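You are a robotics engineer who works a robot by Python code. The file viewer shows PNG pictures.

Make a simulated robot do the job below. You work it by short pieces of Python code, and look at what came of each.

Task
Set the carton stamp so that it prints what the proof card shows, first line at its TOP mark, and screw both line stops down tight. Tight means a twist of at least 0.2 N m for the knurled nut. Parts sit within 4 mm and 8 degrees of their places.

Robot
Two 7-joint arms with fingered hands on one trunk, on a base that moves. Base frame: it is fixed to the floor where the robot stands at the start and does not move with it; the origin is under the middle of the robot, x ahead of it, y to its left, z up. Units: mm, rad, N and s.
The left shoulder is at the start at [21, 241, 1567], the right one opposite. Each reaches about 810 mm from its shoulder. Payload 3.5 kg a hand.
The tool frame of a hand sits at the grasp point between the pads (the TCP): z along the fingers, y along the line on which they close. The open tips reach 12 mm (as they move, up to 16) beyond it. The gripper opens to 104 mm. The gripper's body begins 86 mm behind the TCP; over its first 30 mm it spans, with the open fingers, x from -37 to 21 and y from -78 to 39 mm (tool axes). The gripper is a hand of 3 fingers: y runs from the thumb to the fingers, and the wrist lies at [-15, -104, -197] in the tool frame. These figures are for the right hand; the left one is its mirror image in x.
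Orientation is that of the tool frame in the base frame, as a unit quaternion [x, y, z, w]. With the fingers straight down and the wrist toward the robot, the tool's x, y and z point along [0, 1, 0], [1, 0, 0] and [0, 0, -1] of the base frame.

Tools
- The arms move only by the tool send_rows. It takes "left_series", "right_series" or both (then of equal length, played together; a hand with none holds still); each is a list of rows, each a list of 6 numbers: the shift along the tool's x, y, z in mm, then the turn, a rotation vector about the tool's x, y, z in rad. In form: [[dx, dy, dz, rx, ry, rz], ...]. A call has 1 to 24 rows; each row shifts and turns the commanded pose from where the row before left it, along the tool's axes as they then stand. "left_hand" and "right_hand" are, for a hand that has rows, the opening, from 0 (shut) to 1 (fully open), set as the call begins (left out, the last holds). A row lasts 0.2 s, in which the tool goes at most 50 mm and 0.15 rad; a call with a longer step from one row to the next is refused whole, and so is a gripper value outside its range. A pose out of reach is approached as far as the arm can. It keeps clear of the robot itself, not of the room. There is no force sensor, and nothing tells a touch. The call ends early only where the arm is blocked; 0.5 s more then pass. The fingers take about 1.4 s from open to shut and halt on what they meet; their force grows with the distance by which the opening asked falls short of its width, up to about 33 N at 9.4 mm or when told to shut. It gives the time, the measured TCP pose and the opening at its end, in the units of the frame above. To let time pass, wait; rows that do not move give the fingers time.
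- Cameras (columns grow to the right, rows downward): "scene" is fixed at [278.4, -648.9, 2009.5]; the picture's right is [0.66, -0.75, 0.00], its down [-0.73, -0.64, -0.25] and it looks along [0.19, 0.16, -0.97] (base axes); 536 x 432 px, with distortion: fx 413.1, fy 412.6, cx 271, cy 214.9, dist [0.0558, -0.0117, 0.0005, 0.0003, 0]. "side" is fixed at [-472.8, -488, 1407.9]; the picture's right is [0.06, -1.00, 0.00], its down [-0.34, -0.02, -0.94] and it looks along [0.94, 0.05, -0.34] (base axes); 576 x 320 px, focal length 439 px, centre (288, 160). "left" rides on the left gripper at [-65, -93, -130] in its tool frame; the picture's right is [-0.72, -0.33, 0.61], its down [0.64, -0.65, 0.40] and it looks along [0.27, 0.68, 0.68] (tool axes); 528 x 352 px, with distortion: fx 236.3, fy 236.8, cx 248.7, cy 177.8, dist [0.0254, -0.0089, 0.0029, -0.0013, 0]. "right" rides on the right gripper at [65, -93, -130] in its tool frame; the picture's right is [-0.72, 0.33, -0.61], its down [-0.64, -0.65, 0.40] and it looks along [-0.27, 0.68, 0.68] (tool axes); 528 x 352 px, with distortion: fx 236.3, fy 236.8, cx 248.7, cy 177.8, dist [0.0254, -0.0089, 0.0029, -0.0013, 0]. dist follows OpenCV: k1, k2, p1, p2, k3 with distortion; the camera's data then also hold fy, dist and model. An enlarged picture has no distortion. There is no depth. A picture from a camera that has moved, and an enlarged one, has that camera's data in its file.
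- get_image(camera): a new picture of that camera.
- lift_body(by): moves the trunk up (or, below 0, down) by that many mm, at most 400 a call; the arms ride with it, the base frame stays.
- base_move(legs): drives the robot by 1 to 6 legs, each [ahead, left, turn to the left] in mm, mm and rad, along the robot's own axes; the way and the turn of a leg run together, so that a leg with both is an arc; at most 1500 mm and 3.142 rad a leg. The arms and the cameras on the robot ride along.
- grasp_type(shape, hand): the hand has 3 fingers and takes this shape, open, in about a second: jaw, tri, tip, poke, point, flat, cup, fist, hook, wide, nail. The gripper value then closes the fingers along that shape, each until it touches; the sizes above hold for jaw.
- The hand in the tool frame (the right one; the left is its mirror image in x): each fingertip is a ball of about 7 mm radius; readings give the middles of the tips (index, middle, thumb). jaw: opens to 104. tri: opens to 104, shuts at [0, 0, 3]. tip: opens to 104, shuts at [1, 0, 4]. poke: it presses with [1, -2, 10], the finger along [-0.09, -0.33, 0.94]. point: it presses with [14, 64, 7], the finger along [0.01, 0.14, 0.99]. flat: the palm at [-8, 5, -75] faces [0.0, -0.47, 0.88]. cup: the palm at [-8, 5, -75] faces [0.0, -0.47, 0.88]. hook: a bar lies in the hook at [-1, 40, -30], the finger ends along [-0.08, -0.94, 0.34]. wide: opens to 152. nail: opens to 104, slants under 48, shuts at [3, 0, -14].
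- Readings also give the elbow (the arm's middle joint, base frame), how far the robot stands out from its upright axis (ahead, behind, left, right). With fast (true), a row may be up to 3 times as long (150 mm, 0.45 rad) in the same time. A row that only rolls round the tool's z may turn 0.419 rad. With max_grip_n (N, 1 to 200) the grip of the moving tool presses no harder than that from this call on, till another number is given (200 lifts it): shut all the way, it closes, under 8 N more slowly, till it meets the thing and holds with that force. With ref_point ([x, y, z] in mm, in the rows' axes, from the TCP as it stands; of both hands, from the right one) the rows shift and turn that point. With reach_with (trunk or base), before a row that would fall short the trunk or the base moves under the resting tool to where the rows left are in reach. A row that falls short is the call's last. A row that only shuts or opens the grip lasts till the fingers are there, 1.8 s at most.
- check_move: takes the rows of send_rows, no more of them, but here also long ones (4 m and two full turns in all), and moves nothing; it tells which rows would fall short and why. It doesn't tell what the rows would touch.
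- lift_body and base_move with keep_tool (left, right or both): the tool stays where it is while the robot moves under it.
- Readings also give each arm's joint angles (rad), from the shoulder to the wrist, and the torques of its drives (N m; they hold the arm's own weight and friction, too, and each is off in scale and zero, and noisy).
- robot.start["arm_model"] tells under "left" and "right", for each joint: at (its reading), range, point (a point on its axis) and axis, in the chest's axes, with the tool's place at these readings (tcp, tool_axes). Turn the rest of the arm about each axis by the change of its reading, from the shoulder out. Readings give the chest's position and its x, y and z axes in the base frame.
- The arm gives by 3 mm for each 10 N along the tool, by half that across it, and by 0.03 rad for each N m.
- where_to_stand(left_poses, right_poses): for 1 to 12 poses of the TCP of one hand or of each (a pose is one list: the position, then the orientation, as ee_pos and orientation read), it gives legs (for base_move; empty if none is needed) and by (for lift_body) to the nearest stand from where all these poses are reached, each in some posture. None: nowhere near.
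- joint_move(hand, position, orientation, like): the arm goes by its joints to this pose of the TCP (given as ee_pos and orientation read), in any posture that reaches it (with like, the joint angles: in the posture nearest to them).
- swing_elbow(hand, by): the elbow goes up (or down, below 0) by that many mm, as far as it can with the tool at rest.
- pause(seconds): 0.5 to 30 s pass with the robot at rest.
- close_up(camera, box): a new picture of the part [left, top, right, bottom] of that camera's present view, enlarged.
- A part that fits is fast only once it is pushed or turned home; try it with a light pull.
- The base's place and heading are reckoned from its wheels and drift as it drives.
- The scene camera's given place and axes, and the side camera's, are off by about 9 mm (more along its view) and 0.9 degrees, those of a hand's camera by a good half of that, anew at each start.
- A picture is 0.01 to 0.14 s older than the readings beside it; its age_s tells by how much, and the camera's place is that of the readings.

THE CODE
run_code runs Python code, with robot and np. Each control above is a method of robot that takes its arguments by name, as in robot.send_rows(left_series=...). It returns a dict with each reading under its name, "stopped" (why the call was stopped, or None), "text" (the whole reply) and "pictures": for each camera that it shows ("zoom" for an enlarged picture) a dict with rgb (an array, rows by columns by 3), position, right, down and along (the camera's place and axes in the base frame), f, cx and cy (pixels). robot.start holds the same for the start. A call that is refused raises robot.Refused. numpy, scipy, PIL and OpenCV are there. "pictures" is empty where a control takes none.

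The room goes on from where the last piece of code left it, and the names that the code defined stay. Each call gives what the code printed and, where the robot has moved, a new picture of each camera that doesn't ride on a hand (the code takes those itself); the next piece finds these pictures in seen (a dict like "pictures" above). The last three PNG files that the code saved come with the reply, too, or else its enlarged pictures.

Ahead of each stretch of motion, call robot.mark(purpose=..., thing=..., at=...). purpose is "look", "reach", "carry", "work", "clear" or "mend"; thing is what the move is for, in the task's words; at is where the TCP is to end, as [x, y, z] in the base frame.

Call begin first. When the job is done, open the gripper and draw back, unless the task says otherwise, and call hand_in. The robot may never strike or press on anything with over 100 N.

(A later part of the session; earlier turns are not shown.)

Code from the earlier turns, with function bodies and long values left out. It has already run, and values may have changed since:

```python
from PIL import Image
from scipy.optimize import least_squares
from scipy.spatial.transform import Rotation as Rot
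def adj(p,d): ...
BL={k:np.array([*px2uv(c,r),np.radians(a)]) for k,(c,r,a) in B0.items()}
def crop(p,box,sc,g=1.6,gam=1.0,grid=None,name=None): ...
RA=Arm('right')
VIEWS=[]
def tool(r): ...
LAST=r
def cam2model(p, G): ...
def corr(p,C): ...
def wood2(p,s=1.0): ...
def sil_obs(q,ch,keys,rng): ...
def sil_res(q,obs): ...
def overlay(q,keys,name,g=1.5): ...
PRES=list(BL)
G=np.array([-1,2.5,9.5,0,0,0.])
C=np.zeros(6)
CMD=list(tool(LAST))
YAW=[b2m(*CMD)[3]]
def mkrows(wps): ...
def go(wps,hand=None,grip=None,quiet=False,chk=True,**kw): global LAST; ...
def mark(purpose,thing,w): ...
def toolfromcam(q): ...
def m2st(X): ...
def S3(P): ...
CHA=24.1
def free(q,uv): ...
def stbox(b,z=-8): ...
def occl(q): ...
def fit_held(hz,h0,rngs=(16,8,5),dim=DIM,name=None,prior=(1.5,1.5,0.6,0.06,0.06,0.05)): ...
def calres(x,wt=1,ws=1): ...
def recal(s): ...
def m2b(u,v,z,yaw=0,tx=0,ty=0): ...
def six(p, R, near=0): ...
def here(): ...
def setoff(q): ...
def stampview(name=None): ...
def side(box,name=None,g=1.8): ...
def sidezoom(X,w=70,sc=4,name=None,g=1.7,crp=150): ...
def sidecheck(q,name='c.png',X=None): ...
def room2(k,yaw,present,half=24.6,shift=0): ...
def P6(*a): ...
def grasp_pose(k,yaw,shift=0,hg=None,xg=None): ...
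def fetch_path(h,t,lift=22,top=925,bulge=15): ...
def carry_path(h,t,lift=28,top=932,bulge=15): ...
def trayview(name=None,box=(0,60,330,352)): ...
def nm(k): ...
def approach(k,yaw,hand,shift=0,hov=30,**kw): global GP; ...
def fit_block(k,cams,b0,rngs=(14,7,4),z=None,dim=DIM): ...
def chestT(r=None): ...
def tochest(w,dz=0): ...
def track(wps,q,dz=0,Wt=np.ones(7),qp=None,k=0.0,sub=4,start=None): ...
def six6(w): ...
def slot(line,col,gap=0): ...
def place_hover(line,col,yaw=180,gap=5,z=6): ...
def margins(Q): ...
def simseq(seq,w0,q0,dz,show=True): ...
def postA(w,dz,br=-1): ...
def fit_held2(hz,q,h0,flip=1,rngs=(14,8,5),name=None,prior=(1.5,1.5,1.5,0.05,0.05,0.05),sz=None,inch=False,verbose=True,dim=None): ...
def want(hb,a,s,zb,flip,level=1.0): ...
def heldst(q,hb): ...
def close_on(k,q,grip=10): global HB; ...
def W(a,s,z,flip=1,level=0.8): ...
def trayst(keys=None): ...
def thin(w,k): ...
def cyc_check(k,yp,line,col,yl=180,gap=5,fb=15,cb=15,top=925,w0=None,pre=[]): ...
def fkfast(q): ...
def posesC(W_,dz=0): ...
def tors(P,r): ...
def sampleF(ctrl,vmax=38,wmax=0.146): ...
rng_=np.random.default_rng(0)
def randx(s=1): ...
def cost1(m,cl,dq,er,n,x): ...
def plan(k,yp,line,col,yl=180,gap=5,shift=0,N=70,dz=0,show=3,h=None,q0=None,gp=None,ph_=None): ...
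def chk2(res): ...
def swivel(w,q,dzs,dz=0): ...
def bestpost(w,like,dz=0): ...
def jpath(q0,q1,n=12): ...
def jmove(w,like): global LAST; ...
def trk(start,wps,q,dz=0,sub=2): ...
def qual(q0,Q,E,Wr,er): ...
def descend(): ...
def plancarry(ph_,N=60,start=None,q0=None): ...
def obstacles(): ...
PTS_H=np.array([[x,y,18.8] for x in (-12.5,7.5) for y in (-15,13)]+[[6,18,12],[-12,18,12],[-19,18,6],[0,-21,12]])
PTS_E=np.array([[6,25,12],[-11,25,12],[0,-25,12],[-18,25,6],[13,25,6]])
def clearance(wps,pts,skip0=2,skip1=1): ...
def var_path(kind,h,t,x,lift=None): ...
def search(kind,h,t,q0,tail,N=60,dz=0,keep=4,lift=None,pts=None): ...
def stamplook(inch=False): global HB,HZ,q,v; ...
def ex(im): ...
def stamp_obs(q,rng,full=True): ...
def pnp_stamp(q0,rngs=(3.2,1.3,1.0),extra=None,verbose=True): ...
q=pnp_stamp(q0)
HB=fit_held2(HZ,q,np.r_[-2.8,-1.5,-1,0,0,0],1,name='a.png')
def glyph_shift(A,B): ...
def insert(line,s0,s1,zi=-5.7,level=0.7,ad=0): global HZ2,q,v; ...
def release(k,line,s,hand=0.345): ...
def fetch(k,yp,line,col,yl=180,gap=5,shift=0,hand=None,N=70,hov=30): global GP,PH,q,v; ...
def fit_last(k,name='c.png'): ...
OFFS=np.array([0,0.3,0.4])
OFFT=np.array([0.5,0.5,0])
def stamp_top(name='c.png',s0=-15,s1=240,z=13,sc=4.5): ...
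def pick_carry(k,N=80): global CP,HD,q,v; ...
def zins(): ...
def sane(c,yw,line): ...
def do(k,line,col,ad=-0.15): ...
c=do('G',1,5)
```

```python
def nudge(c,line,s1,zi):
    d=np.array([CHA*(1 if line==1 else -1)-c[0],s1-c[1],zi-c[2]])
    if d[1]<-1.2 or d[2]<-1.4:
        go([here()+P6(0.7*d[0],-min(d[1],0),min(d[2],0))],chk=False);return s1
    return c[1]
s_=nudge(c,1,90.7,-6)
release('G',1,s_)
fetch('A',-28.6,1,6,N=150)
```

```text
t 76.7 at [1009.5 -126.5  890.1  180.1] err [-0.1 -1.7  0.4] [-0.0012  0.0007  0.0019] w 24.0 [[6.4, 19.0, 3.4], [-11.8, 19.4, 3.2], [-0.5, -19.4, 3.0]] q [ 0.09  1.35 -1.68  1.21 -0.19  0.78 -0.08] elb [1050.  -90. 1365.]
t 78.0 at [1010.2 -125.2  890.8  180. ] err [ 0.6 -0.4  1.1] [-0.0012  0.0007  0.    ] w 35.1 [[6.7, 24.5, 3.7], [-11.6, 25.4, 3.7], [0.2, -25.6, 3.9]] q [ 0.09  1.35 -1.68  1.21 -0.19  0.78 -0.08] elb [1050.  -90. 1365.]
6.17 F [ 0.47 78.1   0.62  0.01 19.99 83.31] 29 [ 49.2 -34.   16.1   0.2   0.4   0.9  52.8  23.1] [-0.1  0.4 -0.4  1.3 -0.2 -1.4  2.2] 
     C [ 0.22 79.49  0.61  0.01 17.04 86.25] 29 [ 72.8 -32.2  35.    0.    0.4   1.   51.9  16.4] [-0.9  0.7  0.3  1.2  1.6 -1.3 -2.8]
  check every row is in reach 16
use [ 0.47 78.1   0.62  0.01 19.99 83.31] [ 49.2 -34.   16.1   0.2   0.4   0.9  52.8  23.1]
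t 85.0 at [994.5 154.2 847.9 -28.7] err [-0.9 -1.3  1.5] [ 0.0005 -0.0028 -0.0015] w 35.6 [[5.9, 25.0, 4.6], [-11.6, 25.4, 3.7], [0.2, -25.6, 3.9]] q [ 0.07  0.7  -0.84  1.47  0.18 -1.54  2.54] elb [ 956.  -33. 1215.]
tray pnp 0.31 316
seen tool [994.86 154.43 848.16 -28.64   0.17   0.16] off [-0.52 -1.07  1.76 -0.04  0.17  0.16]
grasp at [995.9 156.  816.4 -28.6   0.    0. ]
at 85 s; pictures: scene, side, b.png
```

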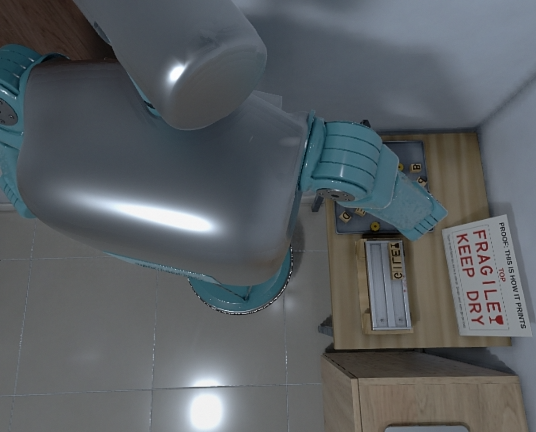

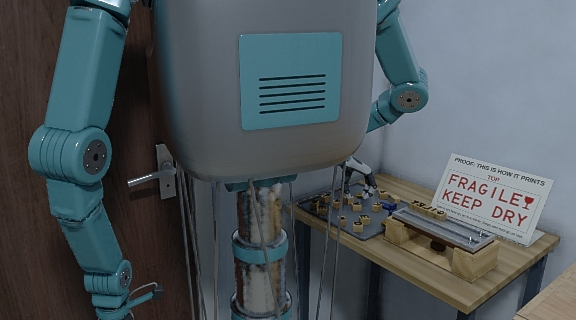

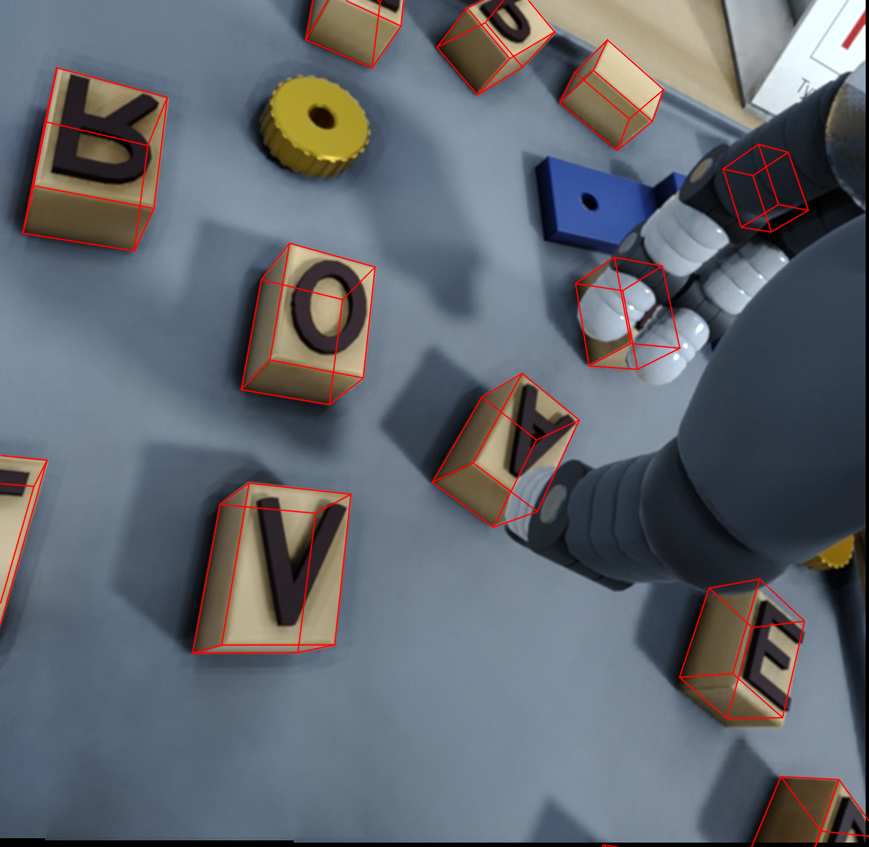

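```python
XS=np.array([15,15,10,.1,.12,.08,14,10]);XLO=np.array([-30,-60,0,0,0,0.3,-55,-40]);XHI=np.array([95,45,45,.6,1,1,55,40])
def search(kind,h,t,q0,tail,N=60,dz=0,keep=4,lift=None,pts=None):
    def ev(x):
        p=var_path(kind,h,t,x,lift)
        cl,wall=clearance(p,(PTS_E if kind=='fetch' else PTS_H) if pts is None else pts)
        Q,E,Wr,er=trk(h,p+tail,q0,dz);ql=qual(q0,Q,E,Wr,er)
        return (cost1(*ql,len(p),x)+0.4*max(0,11-cl)+0.2*max(0,20-wall),ql+(cl,wall),x,p,Q)
    out=[ev(randx(0))]
    if out[0][0]>0.35+0.02*len(out[0][3]):
        out+=[ev(randx(0.5 if i<N/3 else 1)) for i in range(N)];out.sort(key=lambda o:o[0]);out=out[:max(keep,3)]
        for j in range(3):
            for i in range(N//3):
                x=np.clip(out[j][2]+XS*rng_.normal(size=8)*(rng_.random(8)<0.5),XLO,XHI);x[3:6]=np.sort(x[3:6]);o=ev(x)
                if o[0]<out[j][0]: out[j]=o
    else: out+=[ev(randx(0.5)) for i in range(6)]
    out.sort(key=lambda o:o[0]);return out[:keep]
def refit(k,q):
    b=fit_block(k,[(q,1)],BL[k],(10,6,3));d=b-BL[k];print('  moved',d[:2].round(2),np.degrees(d[2]).round(1));return b
b=refit('A',q);b=refit('E3',q);b2=refit('E3',VIEWS[-3]['fit']);BL['E3']=(b+b2)/2
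c=do('A',1,6)
```

```text
A [994.8 154. ] 151.3 med 0.01 38
  moved [0.07 0.16] -0.2
E3 [945.8  76.9] 149.5 med 0.2 48
  moved [-2.28  1.  ] 2.3
E3 [945.7  77.1] 148.8 med 0.32 47
  moved [-2.35  1.11] 1.6
t 86.1 at [994.1 156.7 815.7 -28.7] err [-2.3 -0.4  1. ] [-0.0045 -0.     -0.0019] w 35.6 [[5.9, 25.0, 4.6], [-11.6, 25.4, 3.7], [0.2, -25.6, 3.9]] q [ 0.1   0.62 -0.85  1.28  0.14 -1.44  2.52] elb [ 935.  -15. 1202.]
tray pnp 0.33 278
seen tool [994.07 156.17 815.12 -28.6   -0.04  -0.38] off [-2.33 -0.91  0.48 -0.03  0.13 -0.22]
to go (x,y,up) [0.72 1.67 1.28]
t 87.4 at [994.4 156.4 815.9 -28.6] err [-2.  -0.7  1.2] [-0.0017  0.0004  0.0001] w 24.5 [[6.0, 18.5, 3.6], [-10.6, 19.7, 3.4], [0.4, -18.9, 3.2]] q [ 0.1   0.62 -0.85  1.28  0.14 -1.44  2.52] elb [ 935.  -22. 1204.]
expected in hand [-1.8  0.4 -1.9  0.   0.   0. ]
C [ 0.01 70.46  0.28  0.01 15.67 75.29] 28 [ -8.7 -31.8  15.7   0.    0.6   0.9 -33.2   3. ] [ 0.5  1.3 -2.4  1.2 -2.8 -0.8  2.7] every row is in reach
t 94.2 at [1006.7 -153.9  900.9  179.8] err [-2.8 -0.1  0.4] [-0.0037  0.0015  0.0038] w 24.1 [[6.0, 17.6, 4.9], [-10.7, 18.2, 3.0], [0.4, -18.9, 3.2]] q [ 0.55  1.31 -2.41  1.24 -2.88 -0.78  2.73] elb [1056.  -68. 1368.]
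stamp pnp: n 69 pts 1 med 0.29 pt res [-0.1 -0.2] vs reading [ 0.5  0.5 -0.7]
seen tool [1007.94 -153.95  899.85  179.82   -0.32   -0.1 ] off [-1.53 -0.16 -0.65  0.28 -0.32 -0.1 ]
held [-1.23  0.36 -2.23] rot deg [ 1.3 -1.3 -0.6] med 0.7 n 32 16
block bottom (a,s,z) [ 22.57 117.45   6.59] top [ 22.25 117.95  26.78] yaw 0.9 tips [[5.0, 125.3, 19.7], [4.3, 108.6, 21.7], [41.5, 119.5, 21.2]]
t 95.7 at [1009.8 -147.5  889.9  178.7] err [-1.3 -0.6  0.6] [ 0.0052 -0.0031 -0.0021] w 24.0 [[7.0, 19.6, 3.5], [-10.7, 18.2, 3.0], [0.4, -18.9, 3.2]] q [ 0.52  1.26 -2.41  1.16 -2.84 -0.82  2.75] elb [1053.  -57. 1354.]
stamp pnp: n 71 pts 1 med 0.27 pt res [-0.1 -0.1] vs reading [ 0.5 -0.5  0.6]
seen tool [1010.37 -148.53  889.09  178.77   -0.76    0.53] off [-0.69 -1.65 -0.25 -0.03 -0.19 -0.48]
in-hand shift mm (array([ 0. , -0.3]), 0.98)
block bottom (a,s,z) [ 24.85 112.21  -4.19] top [ 24.67 112.48  16.01] yaw -0.2 tips [[5.2, 120.5, 10.6], [6.9, 102.8, 10.9], [43.8, 114.4, 10.3]]
at 96 s; pictures: scene, side, b.png, a.png
```

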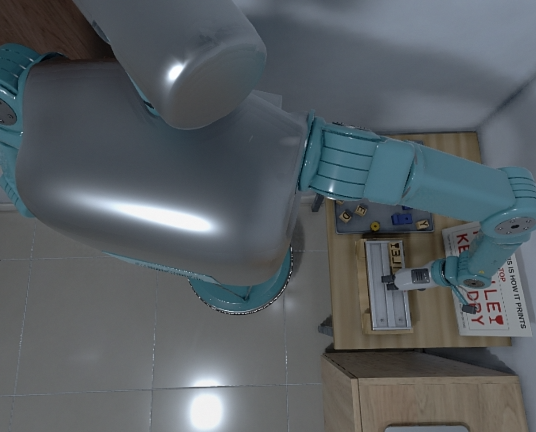

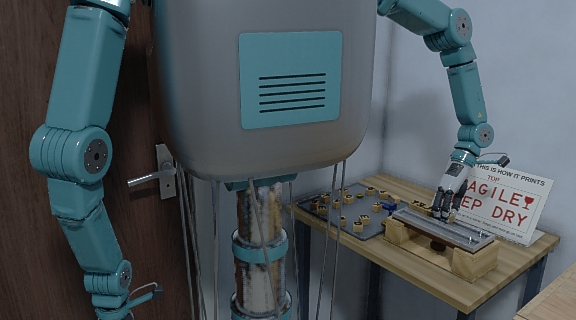

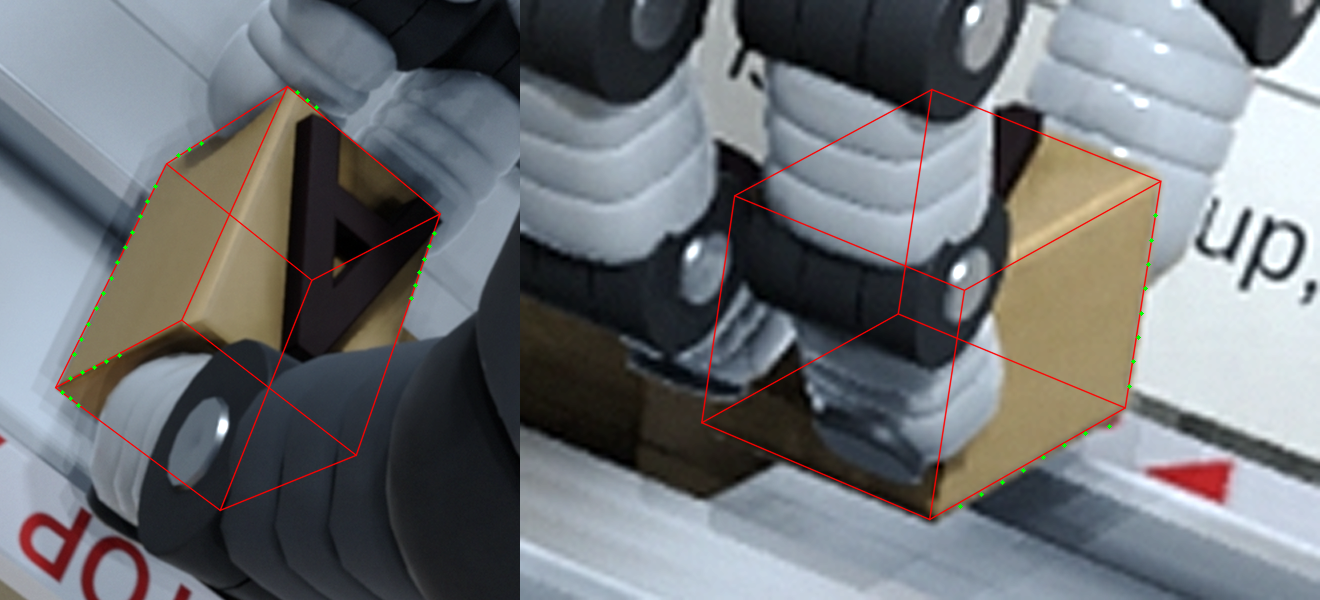

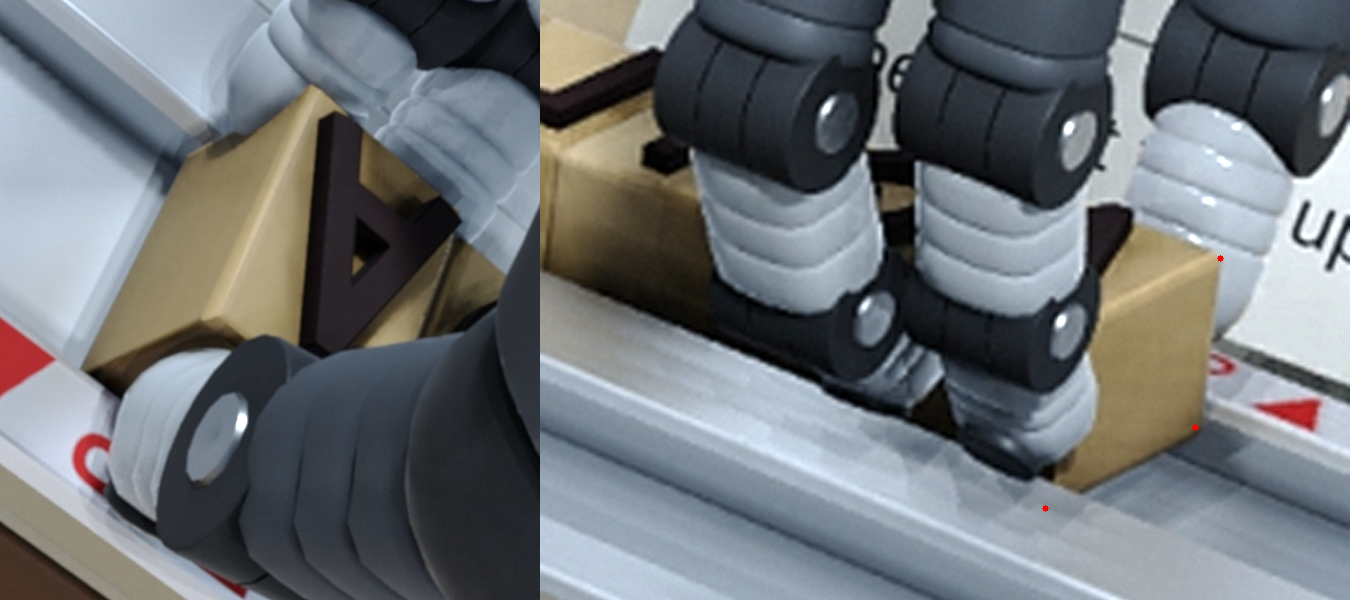

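```python
s_=nudge(c,1,110.8,-5.8)
release('A',1,s_)
fetch('R1',30.6,1,7,shift=-1.0,N=90)
b=refit('R1',q);stamp_top();
```

```text
t 96.2 at [1010.5 -146.4  887.7  178.9] err [-0.1 -1.  -0. ] [ 0.006  -0.0012  0.0016] w 24.0 [[7.0, 19.6, 3.5], [-10.7, 18.2, 3.0], [0.4, -18.9, 3.2]] q [ 0.52  1.26 -2.41  1.16 -2.84 -0.82  2.76] elb [1054.  -58. 1357.]
t 97.5 at [1010.8 -146.2  887.7  178.9] err [ 0.3 -0.7 -0. ] [ 0.006  -0.0012  0.0016] w 34.3 [[5.6, 24.6, 4.1], [-10.2, 25.5, 4.1], [-0.4, -26.2, 2.5]] q [ 0.52  1.26 -2.41  1.16 -2.84 -0.82  2.76] elb [1054.  -58. 1357.]
5.94 F [ 0.01 67.14  0.2   0.06 16.69 58.11] 23 [ 13.1 -46.    0.    0.4   1.    1.   -0.8  -3.8] [ 0.6  0.6 -1.8  1.4  0.  -1.2  2.4] 
     C [ 0.45 95.74  0.24  0.   16.36 41.39] 22 [62.4 30.1 12.5  0.1  0.5  1.  32.9 26.5] [ 0.2  1.3 -2.1  1.1  0.2  0.8 -0.4]
  check every row is in reach 13
use [ 0.01 67.14  0.2   0.06 16.69 58.11] [ 13.1 -46.    0.    0.4   1.    1.   -0.8  -3.8]
clock: 98.1
left_ee_pos: [203.5, -129.9, 695.1]
left_orientation: [0.497, 0.813, -0.258, -0.158]
left_grip_width: 28.5
left_shape: jaw
left_fingertips: [[-6.3, 22.9, 3.6], [10.8, 21.8, 3.3], [0.3, -22.3, 3.5]]
left_joint angles: [-0.401, 0.38, -0.576, 0.862, 0.166, -0.293, 0.518]
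left_joint torques: [-2.26, 3.35, 0.17, 0.93, 0.03, 0.17, 0.02]
left_elbow: [161.2, -112.3, 1188.1]
right_ee_pos: [567.9, -846.9, 915.3]
right_orientation: [-0.355, 0.935, 0.0, -0.007]
right_grip_width: 34.9
right_shape: jaw
right_fingertips: [[5.6, 24.6, 4.1], [-11.4, 24.6, 4.0], [-0.4, -25.8, 3.7]]
right_joint angles: [0.648, 1.323, -2.503, 1.257, -2.882, -0.787, 2.761]
right_joint torques: [-0.58, 9.99, -1.62, -0.56, 0.05, -0.51, -0.09]
right_elbow: [671.6, -822.8, 1374.7]
right hand out of reach, approached as far as the arm can: row 2 (row 2: joint 3, 5 at its end (1 is at the shoulder); short by 6.0 mm and 0.0 rad)
right joints allow a turn about the tool's z of: [1.745, 0.0]
trunk travel left (down, up): [-554.0, 200.0]
robot x, y, heading: [380.8, -378.9, 0.472]
stands out: [240.0, 240.0, 408.0, 652.0]
chest position: [380.8, -377.8, 1462.6]
chest axes: [[0.8893, 0.4571, -0.011], [-0.4571, 0.8894, -0.0001], [0.0097, 0.0051, 0.9999]]
Traceback (most recent call last):
  File "code70", line 3, in <module>
    fetch('R1',30.6,1,7,shift=-1.0,N=90)
    ~~~~~^^^^^^^^^^^^^^^^^^^^^^^^^^^^^^^
  File "code63", line 10, in fetch
    r=go(PL[0][3],hand=hand,chk=False)
  File "code24", line 36, in go
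    if r['stopped'] or 'short' in r['text']: print(r['text']);raise RuntimeError('stopped')
                                                              ^^^^^^^^^^^^^^^^^^^^^^^^^^^^^
RuntimeError: stopped
at 98 s; pictures: scene, side
```

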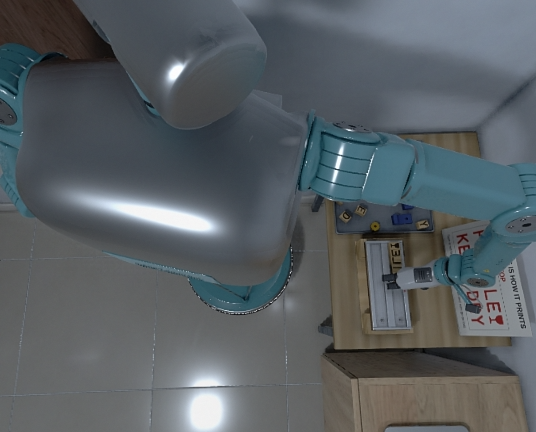

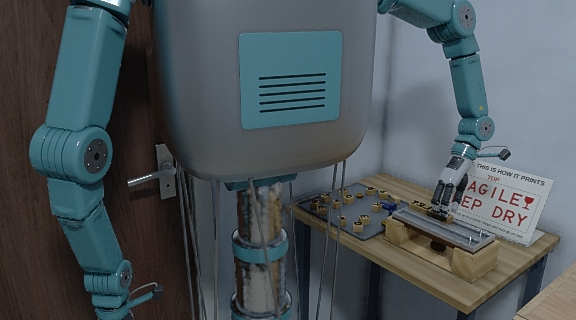

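```python
def resync(near):
    p,R=tool(LAST);CMD[:]=[p,R];YAW[0]=near;YAW[0]=here()[3];print('now',here().round(1))
resync(179)
_vp=var_path
def var_path(kind,h,t,x,lift=None):
    if lift==0:
        p=_vp(kind,h-P6(0,0,1),t,x,1);return p[2:]
    return _vp(kind,h,t,x,lift)
def cost1(m,cl,dq,er,n,x): return 6*max(0,0.35-m)+12*max(0,0.12-m)+max(0,45-cl)/25+3*max(0,dq-0.22)+100*max(0,er-0.012)+0.02*n+0.004*(abs(x[6])+abs(x[7]))+0.002*abs(x[0]-15)
GP=grasp_pose('R1',30.6,-1.0);PH=place_hover(1,7,180,5,7)-P6(OFFS)
q0=np.array(LAST['right_joint angles']);h=here();tgt=GP+P6(0,0,30)-P6(OFFT);out=[]
for i in range(300):
    x=randx(1 if i>100 else 0.5);p=var_path('fetch',h,tgt,x,0);cl,wall=clearance(p,PTS_E,1);Q,E,Wr,er=trk(h,p+[GP],np.clip(q0,RA.lim[:,0]+.008,RA.lim[:,1]-.008));
    ql=qual(q0,Q[3:],E,Wr,er);ql=(ql[0],ql[1],np.abs(np.diff(Q,axis=0)).max(),er)
    out.append((cost1(*ql,len(p),x)+0.4*max(0,10-cl)+0.2*max(0,20-wall),ql+(cl,wall),x,p,Q))
out.sort(key=lambda o:o[0])
for o in out[:5]: print(round(o[0],2),np.round(o[1],2),len(o[3]),o[2].round(1),o[4][-1].round(1),robot.check_move(right_series=mkrows((o[3]+[GP])[:24]))['text'].split('\n')[0][:150])
sidezoom(S3([CHA,95,10]),w=90,crp=200,sc=2.5,name='a.png');
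```

```text
now [1010.6 -146.8  907.5  178.9   -0.3    0.7]
1.65 [ 0.17 56.22  0.21  0.   18.13 50.55] 19 [  4.6   5.6   3.9   0.4   0.7   1.  -20.7 -15.6] [ 0.5  0.6 -1.7  1.4 -0.  -1.2  2.3] every row is in reach
1.66 [ 0.17 75.73  0.25  0.01 19.1  38.42] 19 [ 24.7  -7.7   4.5   0.3   0.8   0.8   0.1 -25.1] [ 0.5  0.6 -1.7  1.4 -0.  -1.2  2.4] every row is in reach
1.68 [ 0.16 77.9   0.25  0.   18.51 51.87] 19 [  8.9 -19.2   0.1   0.3   0.8   0.9   7.2 -12.8] [ 0.6  0.6 -1.8  1.4  0.  -1.2  2.4] every row is in reach
1.7 [ 0.16 73.72  0.26  0.   20.57 47.85] 19 [ 17.  -13.1   1.3   0.3   0.4   1.   -5.5 -13.1] [ 0.6  0.6 -1.8  1.4  0.  -1.2  2.4] every row is in reach
1.74 [ 0.15 53.03  0.2   0.   25.61 53.76] 19 [ 13.1 -48.7  14.4   0.1   0.6   1.  -26.7 -15.3] [ 0.5  0.6 -1.7  1.4 -0.  -1.2  2.4] every row is in reach
at 98 s; pictures: scene, side, a.png
```

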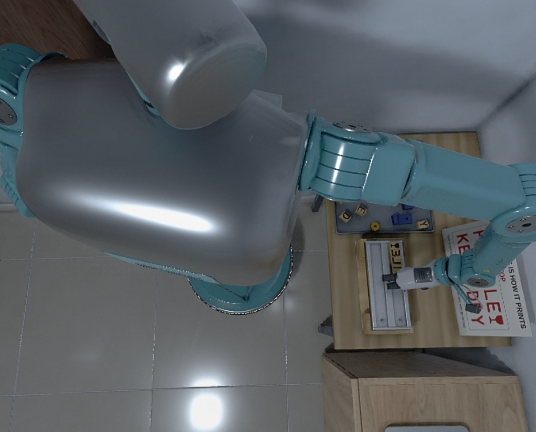

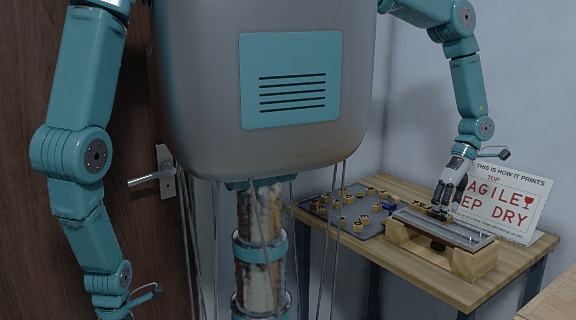

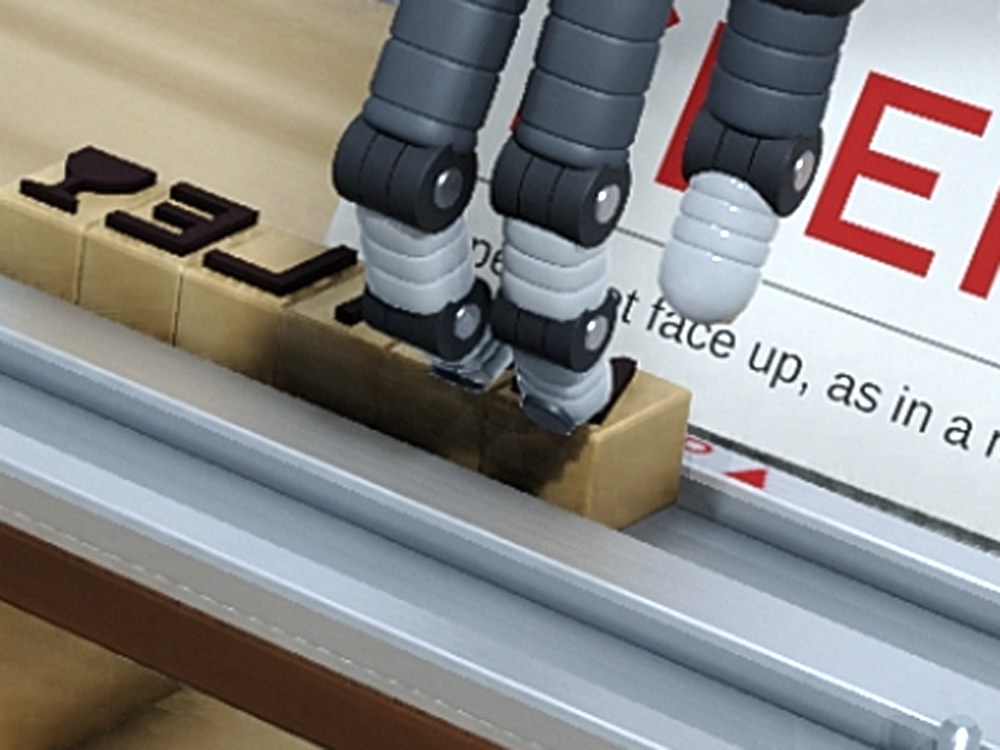

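```python
mark('reach',nm('R1'),GP)
r=go(out[0][3],chk=False)
v,q=trayview();VIEWS.append(v);setoff(q);overlay(crop(q,[200,100,990,870],1.1,1.5),PRES,'b.png',1);print('grasp at',GP.round(1))
b=refit('R1',q);stamp_top();
```

```text
t 102.4 at [903.3 249.  842.4  30.3] err [ 0.3 -1.6 -4. ] [-0.0014  0.0062 -0.005 ] w 34.9 [[5.6, 24.6, 4.1], [-11.4, 24.6, 4.0], [-0.4, -25.8, 3.7]] q [ 0.46  0.71 -1.57  1.53 -0.04 -1.25  2.26] elb [ 971.   38. 1236.]
tray pnp 0.15 78
seen tool [903.24 249.83 841.94  30.2    0.35   0.4 ] off [ 0.22 -0.8  -4.46 -0.4   0.35  0.4 ]
grasp at [903.5 251.1 816.4  30.6   0.    0. ]
R1 [905.7 249.5] 210.8 med 0.21 36
  moved [ 0.01 -0.01] 0.2
at 102 s; pictures: scene, side, b.png, c.png
```

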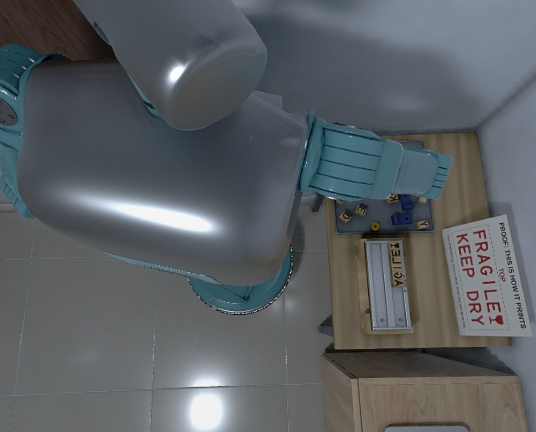

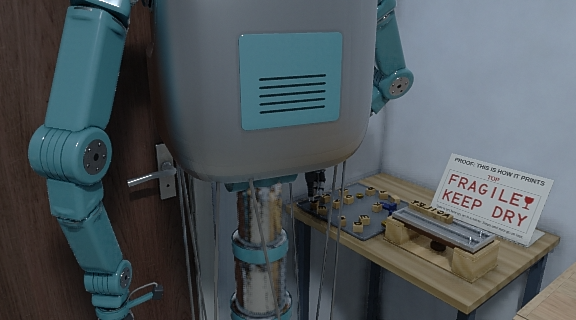

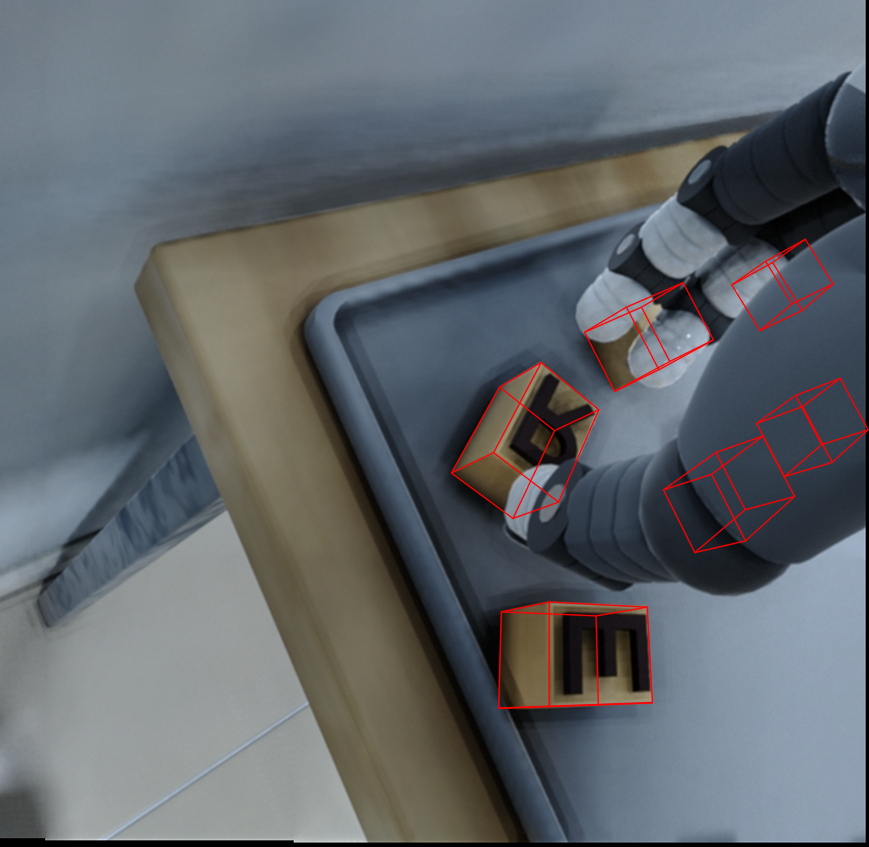

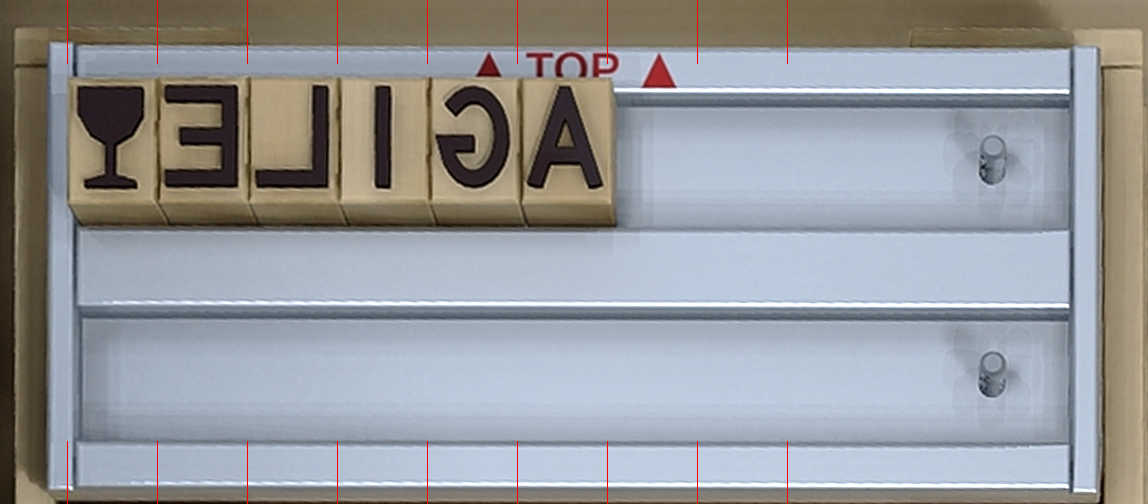

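```python
CMD[0]=CMD[0]+np.array([0,0,-4.0])
def pnp_tray(q0,keys,rngs=(14,8,4,3),free_=6):
    ch=wood2(q0);q=q0;p0,R0_=toolfromcam(q0)
    for rng in rngs:
        obs=sil_obs(q,ch,keys,rng);fs=max(0.5,rng/6)
        def f(d):
            qq=adj(q,np.r_[d[:3],d[3:6]/300]);r=sil_res(qq,obs)-d[6];r=np.sign(r)*fs*np.sqrt(np.log1p((r/fs)**2))
            p,R=toolfromcam(qq)
            return np.r_[r,(p-p0)*0.3,Rot.from_matrix(R@R0_.T).as_rotvec()*150,(d[6]-0.25)*6]
        s=least_squares(f,np.r_[np.zeros(6),0.25]);q=adj(q,np.r_[s.x[:3],s.x[3:6]/300])
    return q,obs,np.median(np.abs(s.fun[:-7])),len(s.fun)-7,s.x[6]
q,obs,m,n,bias=pnp_tray(cam2model(corr(v,C),G),PRES,(12,7,4,3));v['fit']=q;setoff(q)
def plancarry(ph_,N=60,start=None,q0=None,pts=None,lift=None):
    start=here() if start is None else start
    res=search('carry',start,ph_,np.array(LAST['right_joint angles']) if q0 is None else q0,[ph_-P6(0,0,13),ph_+P6(0,0,14)],N,0,5,lift,pts)
    for c in res:
        w=c[3] if len(c[3])<=22 else c[3][:2]+thin(c[3][2:],2)
        t=robot.check_move(right_series=mkrows(w+[ph_-P6(0,0,13),ph_+P6(0,0,14)]))['text'].split('\n')[0]
        print('C',np.round(c[1],2),len(c[3]),c[2].round(1),c[4][-1].round(1),t[:120])
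        if t.startswith('every'): return c[3]
c=do('R1',1,7)
```

```text
seen tool [903.25 249.86 841.92  30.19   0.36   0.35] off [ 0.23 -0.78 -0.48 -0.41  0.36  0.35]
t 103.7 at [903.3 253.5 819.6  30.8] err [0.  1.5 2.7] [ 0.0036  0.0044 -0.0037] w 34.9 [[5.6, 24.6, 4.1], [-11.4, 24.6, 4.0], [-0.4, -25.8, 3.7]] q [ 0.44  0.65 -1.56  1.4  -0.07 -1.18  2.27] elb [ 956.   42. 1223.]
tray pnp 0.27 66
seen tool [903.61 252.71 818.14  30.88  -0.17   0.06] off [ 0.31  0.8   1.26 -0.13  0.19  0.41]
to go (x,y,up) [-1.32 -0.88 -1.74]
t 104.2 at [904.7 251.  817.9  30.7] err [1.5 0.6 2.7] [-0.0061  0.0016 -0.0001] w 34.9 [[5.6, 24.6, 4.1], [-11.4, 24.6, 4.0], [-0.4, -25.8, 3.7]] q [ 0.44  0.65 -1.56  1.39 -0.06 -1.18  2.27] elb [ 953.   43. 1226.]
tray pnp 0.29 62
seen tool [903.42 251.46 816.23  30.77   0.07  -0.41] off [ 0.21  1.12  1.09  0.04  0.26 -0.  ]
t 105.5 at [904.7 250.8 818.   30.7] err [1.5 0.5 2.8] [-0.0061  0.0016 -0.0001] w 21.9 [[6.1, 17.7, 3.6], [-11.1, 19.2, 3.1], [-0.8, -20.1, 3.3]] q [ 0.44  0.65 -1.56  1.39 -0.06 -1.18  2.27] elb [ 953.   43. 1226.]
expected in hand [-2.8 -0.5 -0.8  0.   0.   0. ]
C [ 0.51 88.15  0.25  0.   21.69 37.27] 22 [ 35.5 -31.2  33.1   0.3   0.7   1.   24.4  28.5] [ 0.3  1.4 -2.1  1.3  0.1  0.8 -0.4] every row is in reach
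t 110.4 at [1005.4 -174.2  902.2  179.5] err [-3.9 -0.2  1.6] [-0.0053  0.0085 -0.0006] w 21.8 [[6.1, 17.7, 3.6], [-11.1, 19.2, 3.1], [-0.8, -20.1, 3.3]] q [ 0.31  1.34 -2.16  1.2   0.2   0.8  -0.41] elb [1055.  -84. 1369.]
stamp pnp: n 58 pts 0 med 0.29 pt res [] vs reading [-0.3 -0.2 -0.4]
seen tool [1007.58 -175.83  901.96  179.63   -0.51    0.21] off [-1.72 -1.84  1.46  0.09 -0.51  0.21]
held [-2.54 -1.06 -0.99] rot deg [ 0.4 -1.6  0.1] med 0.81 n 32 16
block bottom (a,s,z) [ 23.43 138.04   7.44] top [ 23.48 138.51  27.63] yaw -0.0 tips [[4.7, 147.2, 23.2], [3.2, 130.0, 23.7], [42.5, 140.2, 23.2]]
t 112.0 at [1009.  -167.1  890.1  179.5] err [-0.8 -0.5  3. ] [-0.0007  0.0019 -0.0002] w 21.9 [[6.1, 17.7, 3.6], [-11.1, 19.2, 3.1], [-0.8, -20.1, 3.3]] q [ 0.31  1.3  -2.16  1.16  0.19  0.79 -0.37] elb [1051.  -77. 1357.]
stamp pnp: n 60 pts 0 med 0.31 pt res [] vs reading [0.4 0.5 0.1]
seen tool [1009.03 -167.83  889.64  179.58    0.01    0.77] off [-0.77 -1.22  2.55  0.07 -0.24 -0.1 ]
in-hand shift mm (array([ 0. , -0.2]), 0.99)
block bottom (a,s,z) [ 24.99 130.22  -4.9 ] top [ 24.86 130.5   15.3 ] yaw -0.0 tips [[6.1, 139.2, 10.8], [4.6, 122.0, 11.1], [43.9, 132.3, 11.0]]
at 112 s; pictures: scene, side, b.png, a.png
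```

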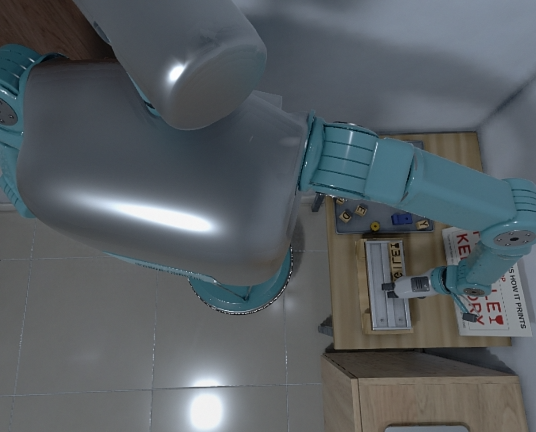

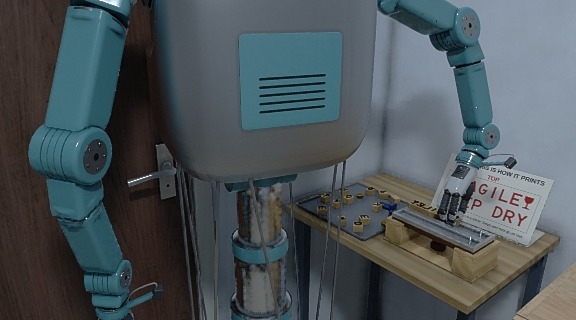

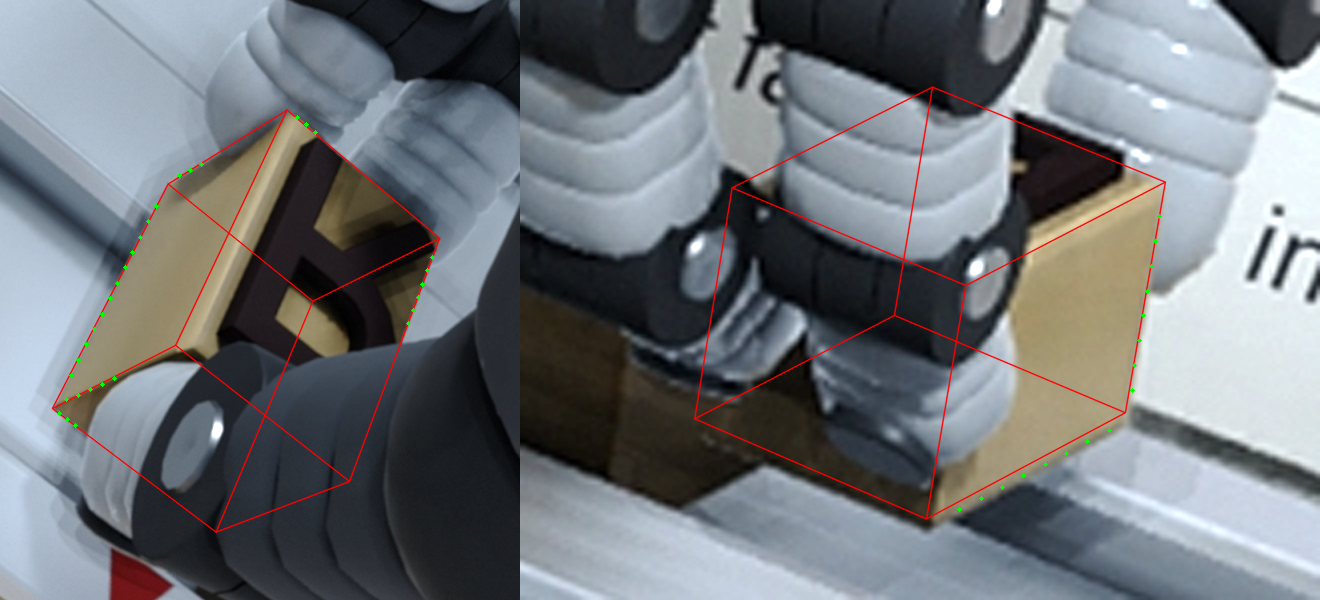

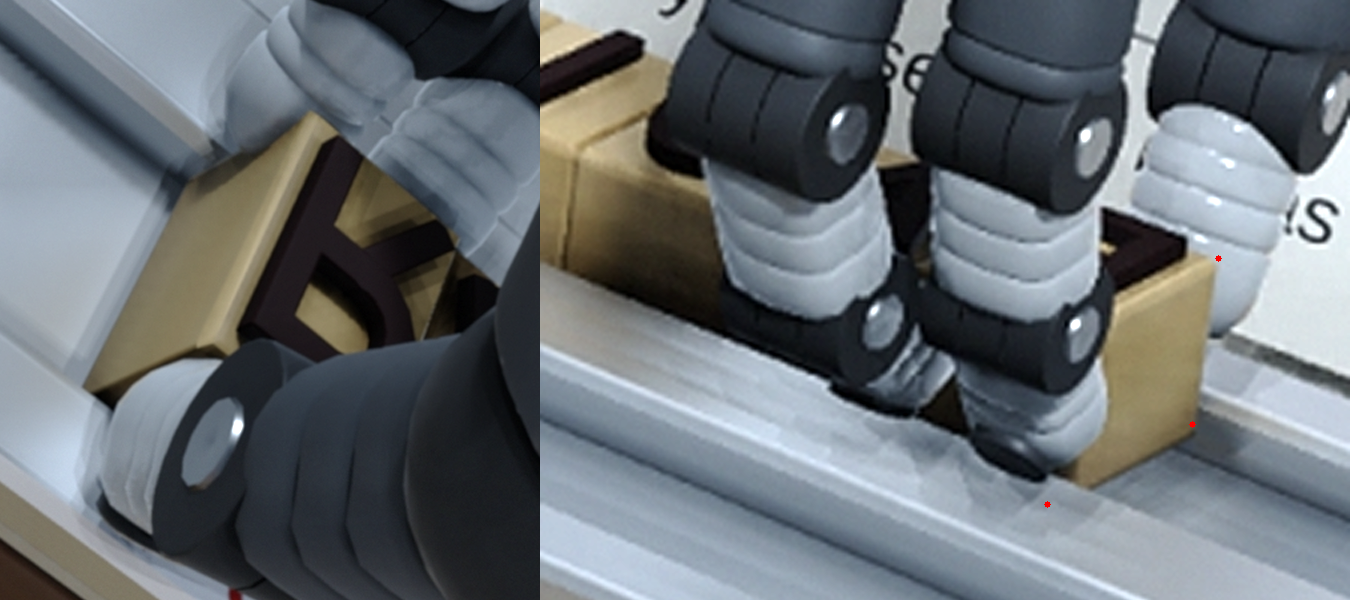

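```python
CMD[0]=CMD[0]+np.array([0,0,2.0])
def chk2(res):
    for tot,f,c in res:
        w=f[3][:2]+thin(f[3][2:],3)+[f[3][-1]-P6(0,0,30)];w2=thin(c[3],int(np.ceil(len(c[3])/(23-len(w)))))
        t=robot.check_move(right_series=mkrows(w+w2+[c[3][-1]-P6(0,0,12)]))['text'].split('\n')[0]
        t2=robot.check_move(right_series=mkrows(f[3][:24]))['text'].split('\n')[0]
        print('  check',t[:160],'|',t2[:100])
        if t.startswith('every') and t2.startswith('every'): return f,c
release('R1',1,130.6)
fetch('F',54.8,1,8,N=75)
b=refit('F',q)
```

```text
t 113.1 at [1009.2 -167.   890.2  179.5] err [-0.6 -0.4  1.1] [ 0.0004 -0.0007 -0.0002] w 34.7 [[5.8, 24.9, 4.1], [-11.4, 25.4, 4.0], [0.7, -25.9, 2.8]] q [ 0.31  1.3  -2.16  1.16  0.19  0.79 -0.37] elb [1051.  -77. 1357.]
1.93 F [  0.26  74.14   0.22   0.    17.49 176.44] 18 [ 15.   -0.1   0.    0.5   0.6   0.9 -25.5   0.2] [ 0.2  0.9 -1.7  1.6  2.6  1.1 -0.8] 
     C [  0.26  67.76   0.23   0.    19.52 172.82] 18 [15.   0.3 22.3  0.   0.6  0.9 -0.5 -0.1] [ 0.1  1.3 -2.   1.1  0.2  0.9 -0.5]
  check every row is in reach | every row is in reach
use [  0.26  74.14   0.22   0.    17.49 176.44] [ 15.   -0.1   0.    0.5   0.6   0.9 -25.5   0.2]
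t 117.3 at [887.3 117.1 845.9  54.6] err [-1.3  1.1 -0.5] [-0.0004  0.004  -0.0035] w 35.1 [[5.8, 24.9, 4.1], [-11.4, 25.4, 4.0], [0.7, -25.9, 2.8]] q [ 0.19  0.96 -1.65  1.76  2.6   1.11 -0.87] elb [1004.  -48. 1266.]
tray pnp 0.24 187
seen tool [887.1  116.71 846.49  54.69   0.36   0.37] off [-1.51  0.71  0.09 -0.11  0.36  0.37]
grasp at [889.1 116.5 816.4  54.8   0.    0. ]
F [891.1 115.1] 234.9 med 0.25 35
  moved [-0.06  0.01] 0.1
at 117 s; pictures: scene, side, b.png
```

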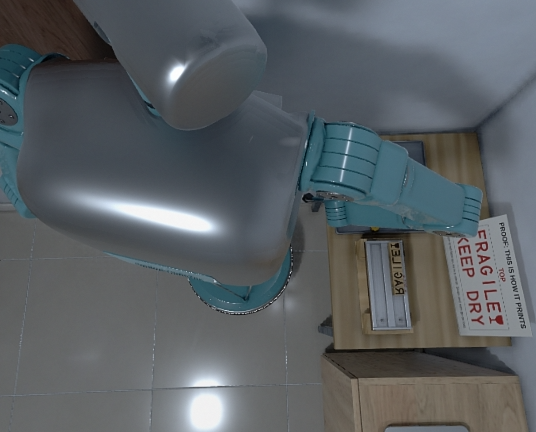

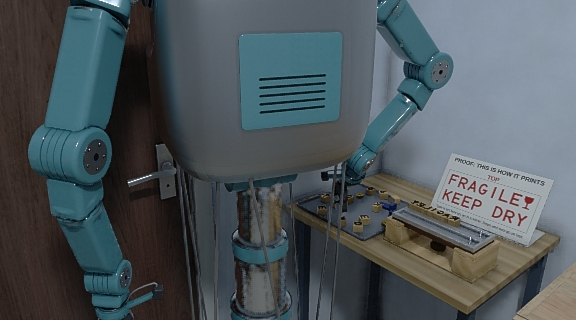

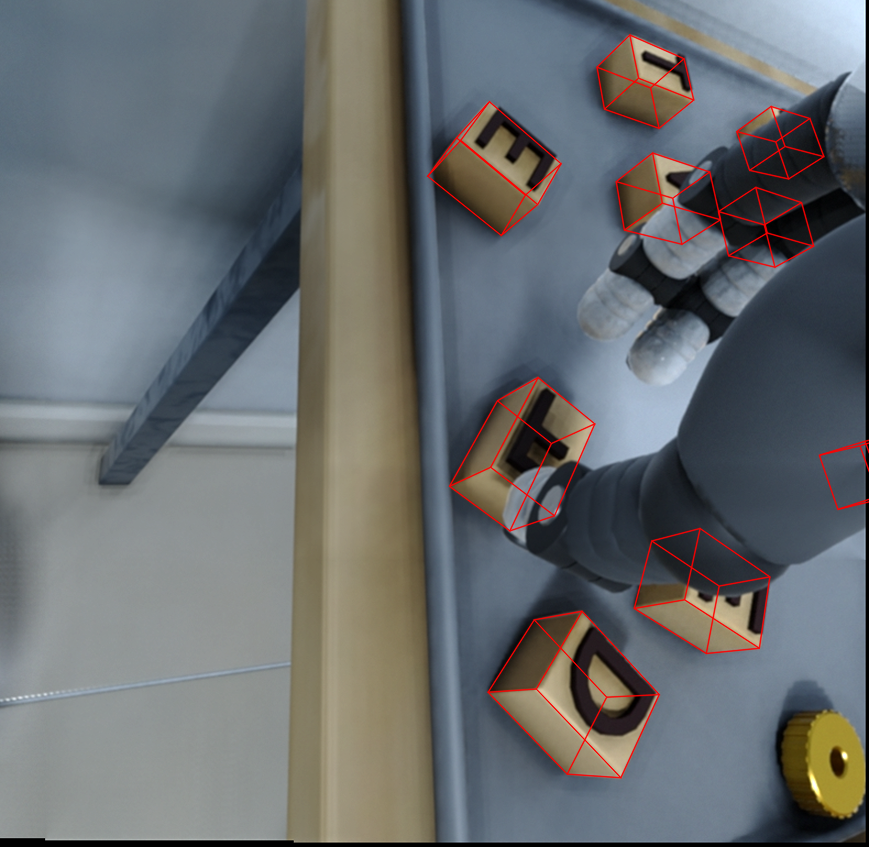

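```python
c=do('F',1,8)
```

```text
t 118.3 at [891.5 114.3 817.3  54.8] err [ 0.8 -1.4  1. ] [-0.003   0.0048 -0.0025] w 35.1 [[5.8, 24.9, 4.1], [-11.4, 25.4, 4.0], [0.7, -25.9, 2.8]] q [ 0.17  0.89 -1.64  1.61  2.57  1.06 -0.82] elb [ 991.  -45. 1252.]
tray pnp 0.28 176
seen tool [890.37 114.3  816.98  54.77   0.03   0.17] off [-0.26 -1.49  0.68 -0.13  0.39  0.54]
to go (x,y,up) [ 2.29  1.07 -0.58]
t 119.0 at [888.8 116.5 817.9  54.8] err [-0.5 -1.5  2.2] [-0.0017  0.0075 -0.0015] w 35.7 [[5.8, 24.9, 4.1], [-11.4, 25.4, 4.0], [-1.1, -27.2, 3.5]] q [ 0.18  0.88 -1.64  1.61  2.58  1.05 -0.83] elb [ 991.  -43. 1250.]
tray pnp 0.26 174
seen tool [889.35 116.85 816.83  54.86   0.21   0.09] off [-0.03 -1.14  1.11 -0.07  0.6   0.63]
t 120.2 at [888.5 116.9 818.1  54.8] err [-0.8 -1.1  2.4] [-0.0017  0.0075 -0.003 ] w 20.7 [[6.4, 16.3, 4.8], [-11.1, 17.3, 3.5], [0.5, -22.4, 2.8]] q [ 0.18  0.89 -1.64  1.61  2.58  1.05 -0.83] elb [ 990.  -43. 1246.]
expected in hand [-2.5 -2.5 -0.2  0.   0.   0. ]
C [  0.27  64.31   0.2    0.    12.29 175.63] 18 [ 12.5 -15.1   0.    0.    0.3   0.9  -0.8  -5.9] [ 0.2  1.4 -2.   1.2  0.2  0.8 -0.5] every row is in reach
t 124.3 at [1008.1 -193.7  901.   179.5] err [-1.   0.5  0.5] [-0.006   0.0066 -0.0006] w 20.6 [[5.1, 15.8, 4.2], [-11.4, 15.4, 3.0], [0.5, -22.4, 2.8]] q [ 0.17  1.32 -2.06  1.14  0.22  0.84 -0.44] elb [1049.  -90. 1363.]
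stamp pnp: n 44 pts 0 med 0.3 pt res [] vs reading [ 0.5 -0.1  0.2]
seen tool [1009.16 -193.77  901.26  179.72   -0.57    0.1 ] off [ 0.02  0.42  0.76  0.18 -0.57  0.1 ]
held [-2.51 -2.88 -0.57] rot deg [ 1.  -2.1 -1.3] med 0.87 n 32 16
block bottom (a,s,z) [ 27.15 155.75   6.31] top [ 27.02 156.46  26.5 ] yaw 1.4 tips [[8.3, 164.1, 21.9], [8.7, 147.6, 23.1], [46.5, 159.4, 22.9]]
t 125.8 at [1004.9 -188.8  887.8  178.1] err [-1.1  0.1 -0.6] [-0.0033  0.0043 -0.0063] w 20.1 [[5.1, 15.8, 4.2], [-10.9, 16.7, 4.1], [0.5, -22.4, 2.8]] q [ 0.17  1.28 -2.06  1.1   0.22  0.83 -0.39] elb [1046.  -86. 1353.]
stamp pnp: n 45 pts 0 med 0.32 pt res [] vs reading [0.2 0.2 0.5]
seen tool [1005.92 -189.28  888.59  178.33   -0.44    1.52] off [-0.04 -0.35  0.15 -0.09 -0.34  0.13]
in-hand shift mm (array([0.1, 0.1]), 0.99)
block bottom (a,s,z) [ 23.99 151.85  -6.43] top [ 23.8  152.06  13.77] yaw 0.1 tips [[4.9, 159.4, 9.3], [4.4, 143.4, 9.0], [43.2, 155.6, 10.3]]
at 126 s; pictures: scene, side, b.png, a.png
```

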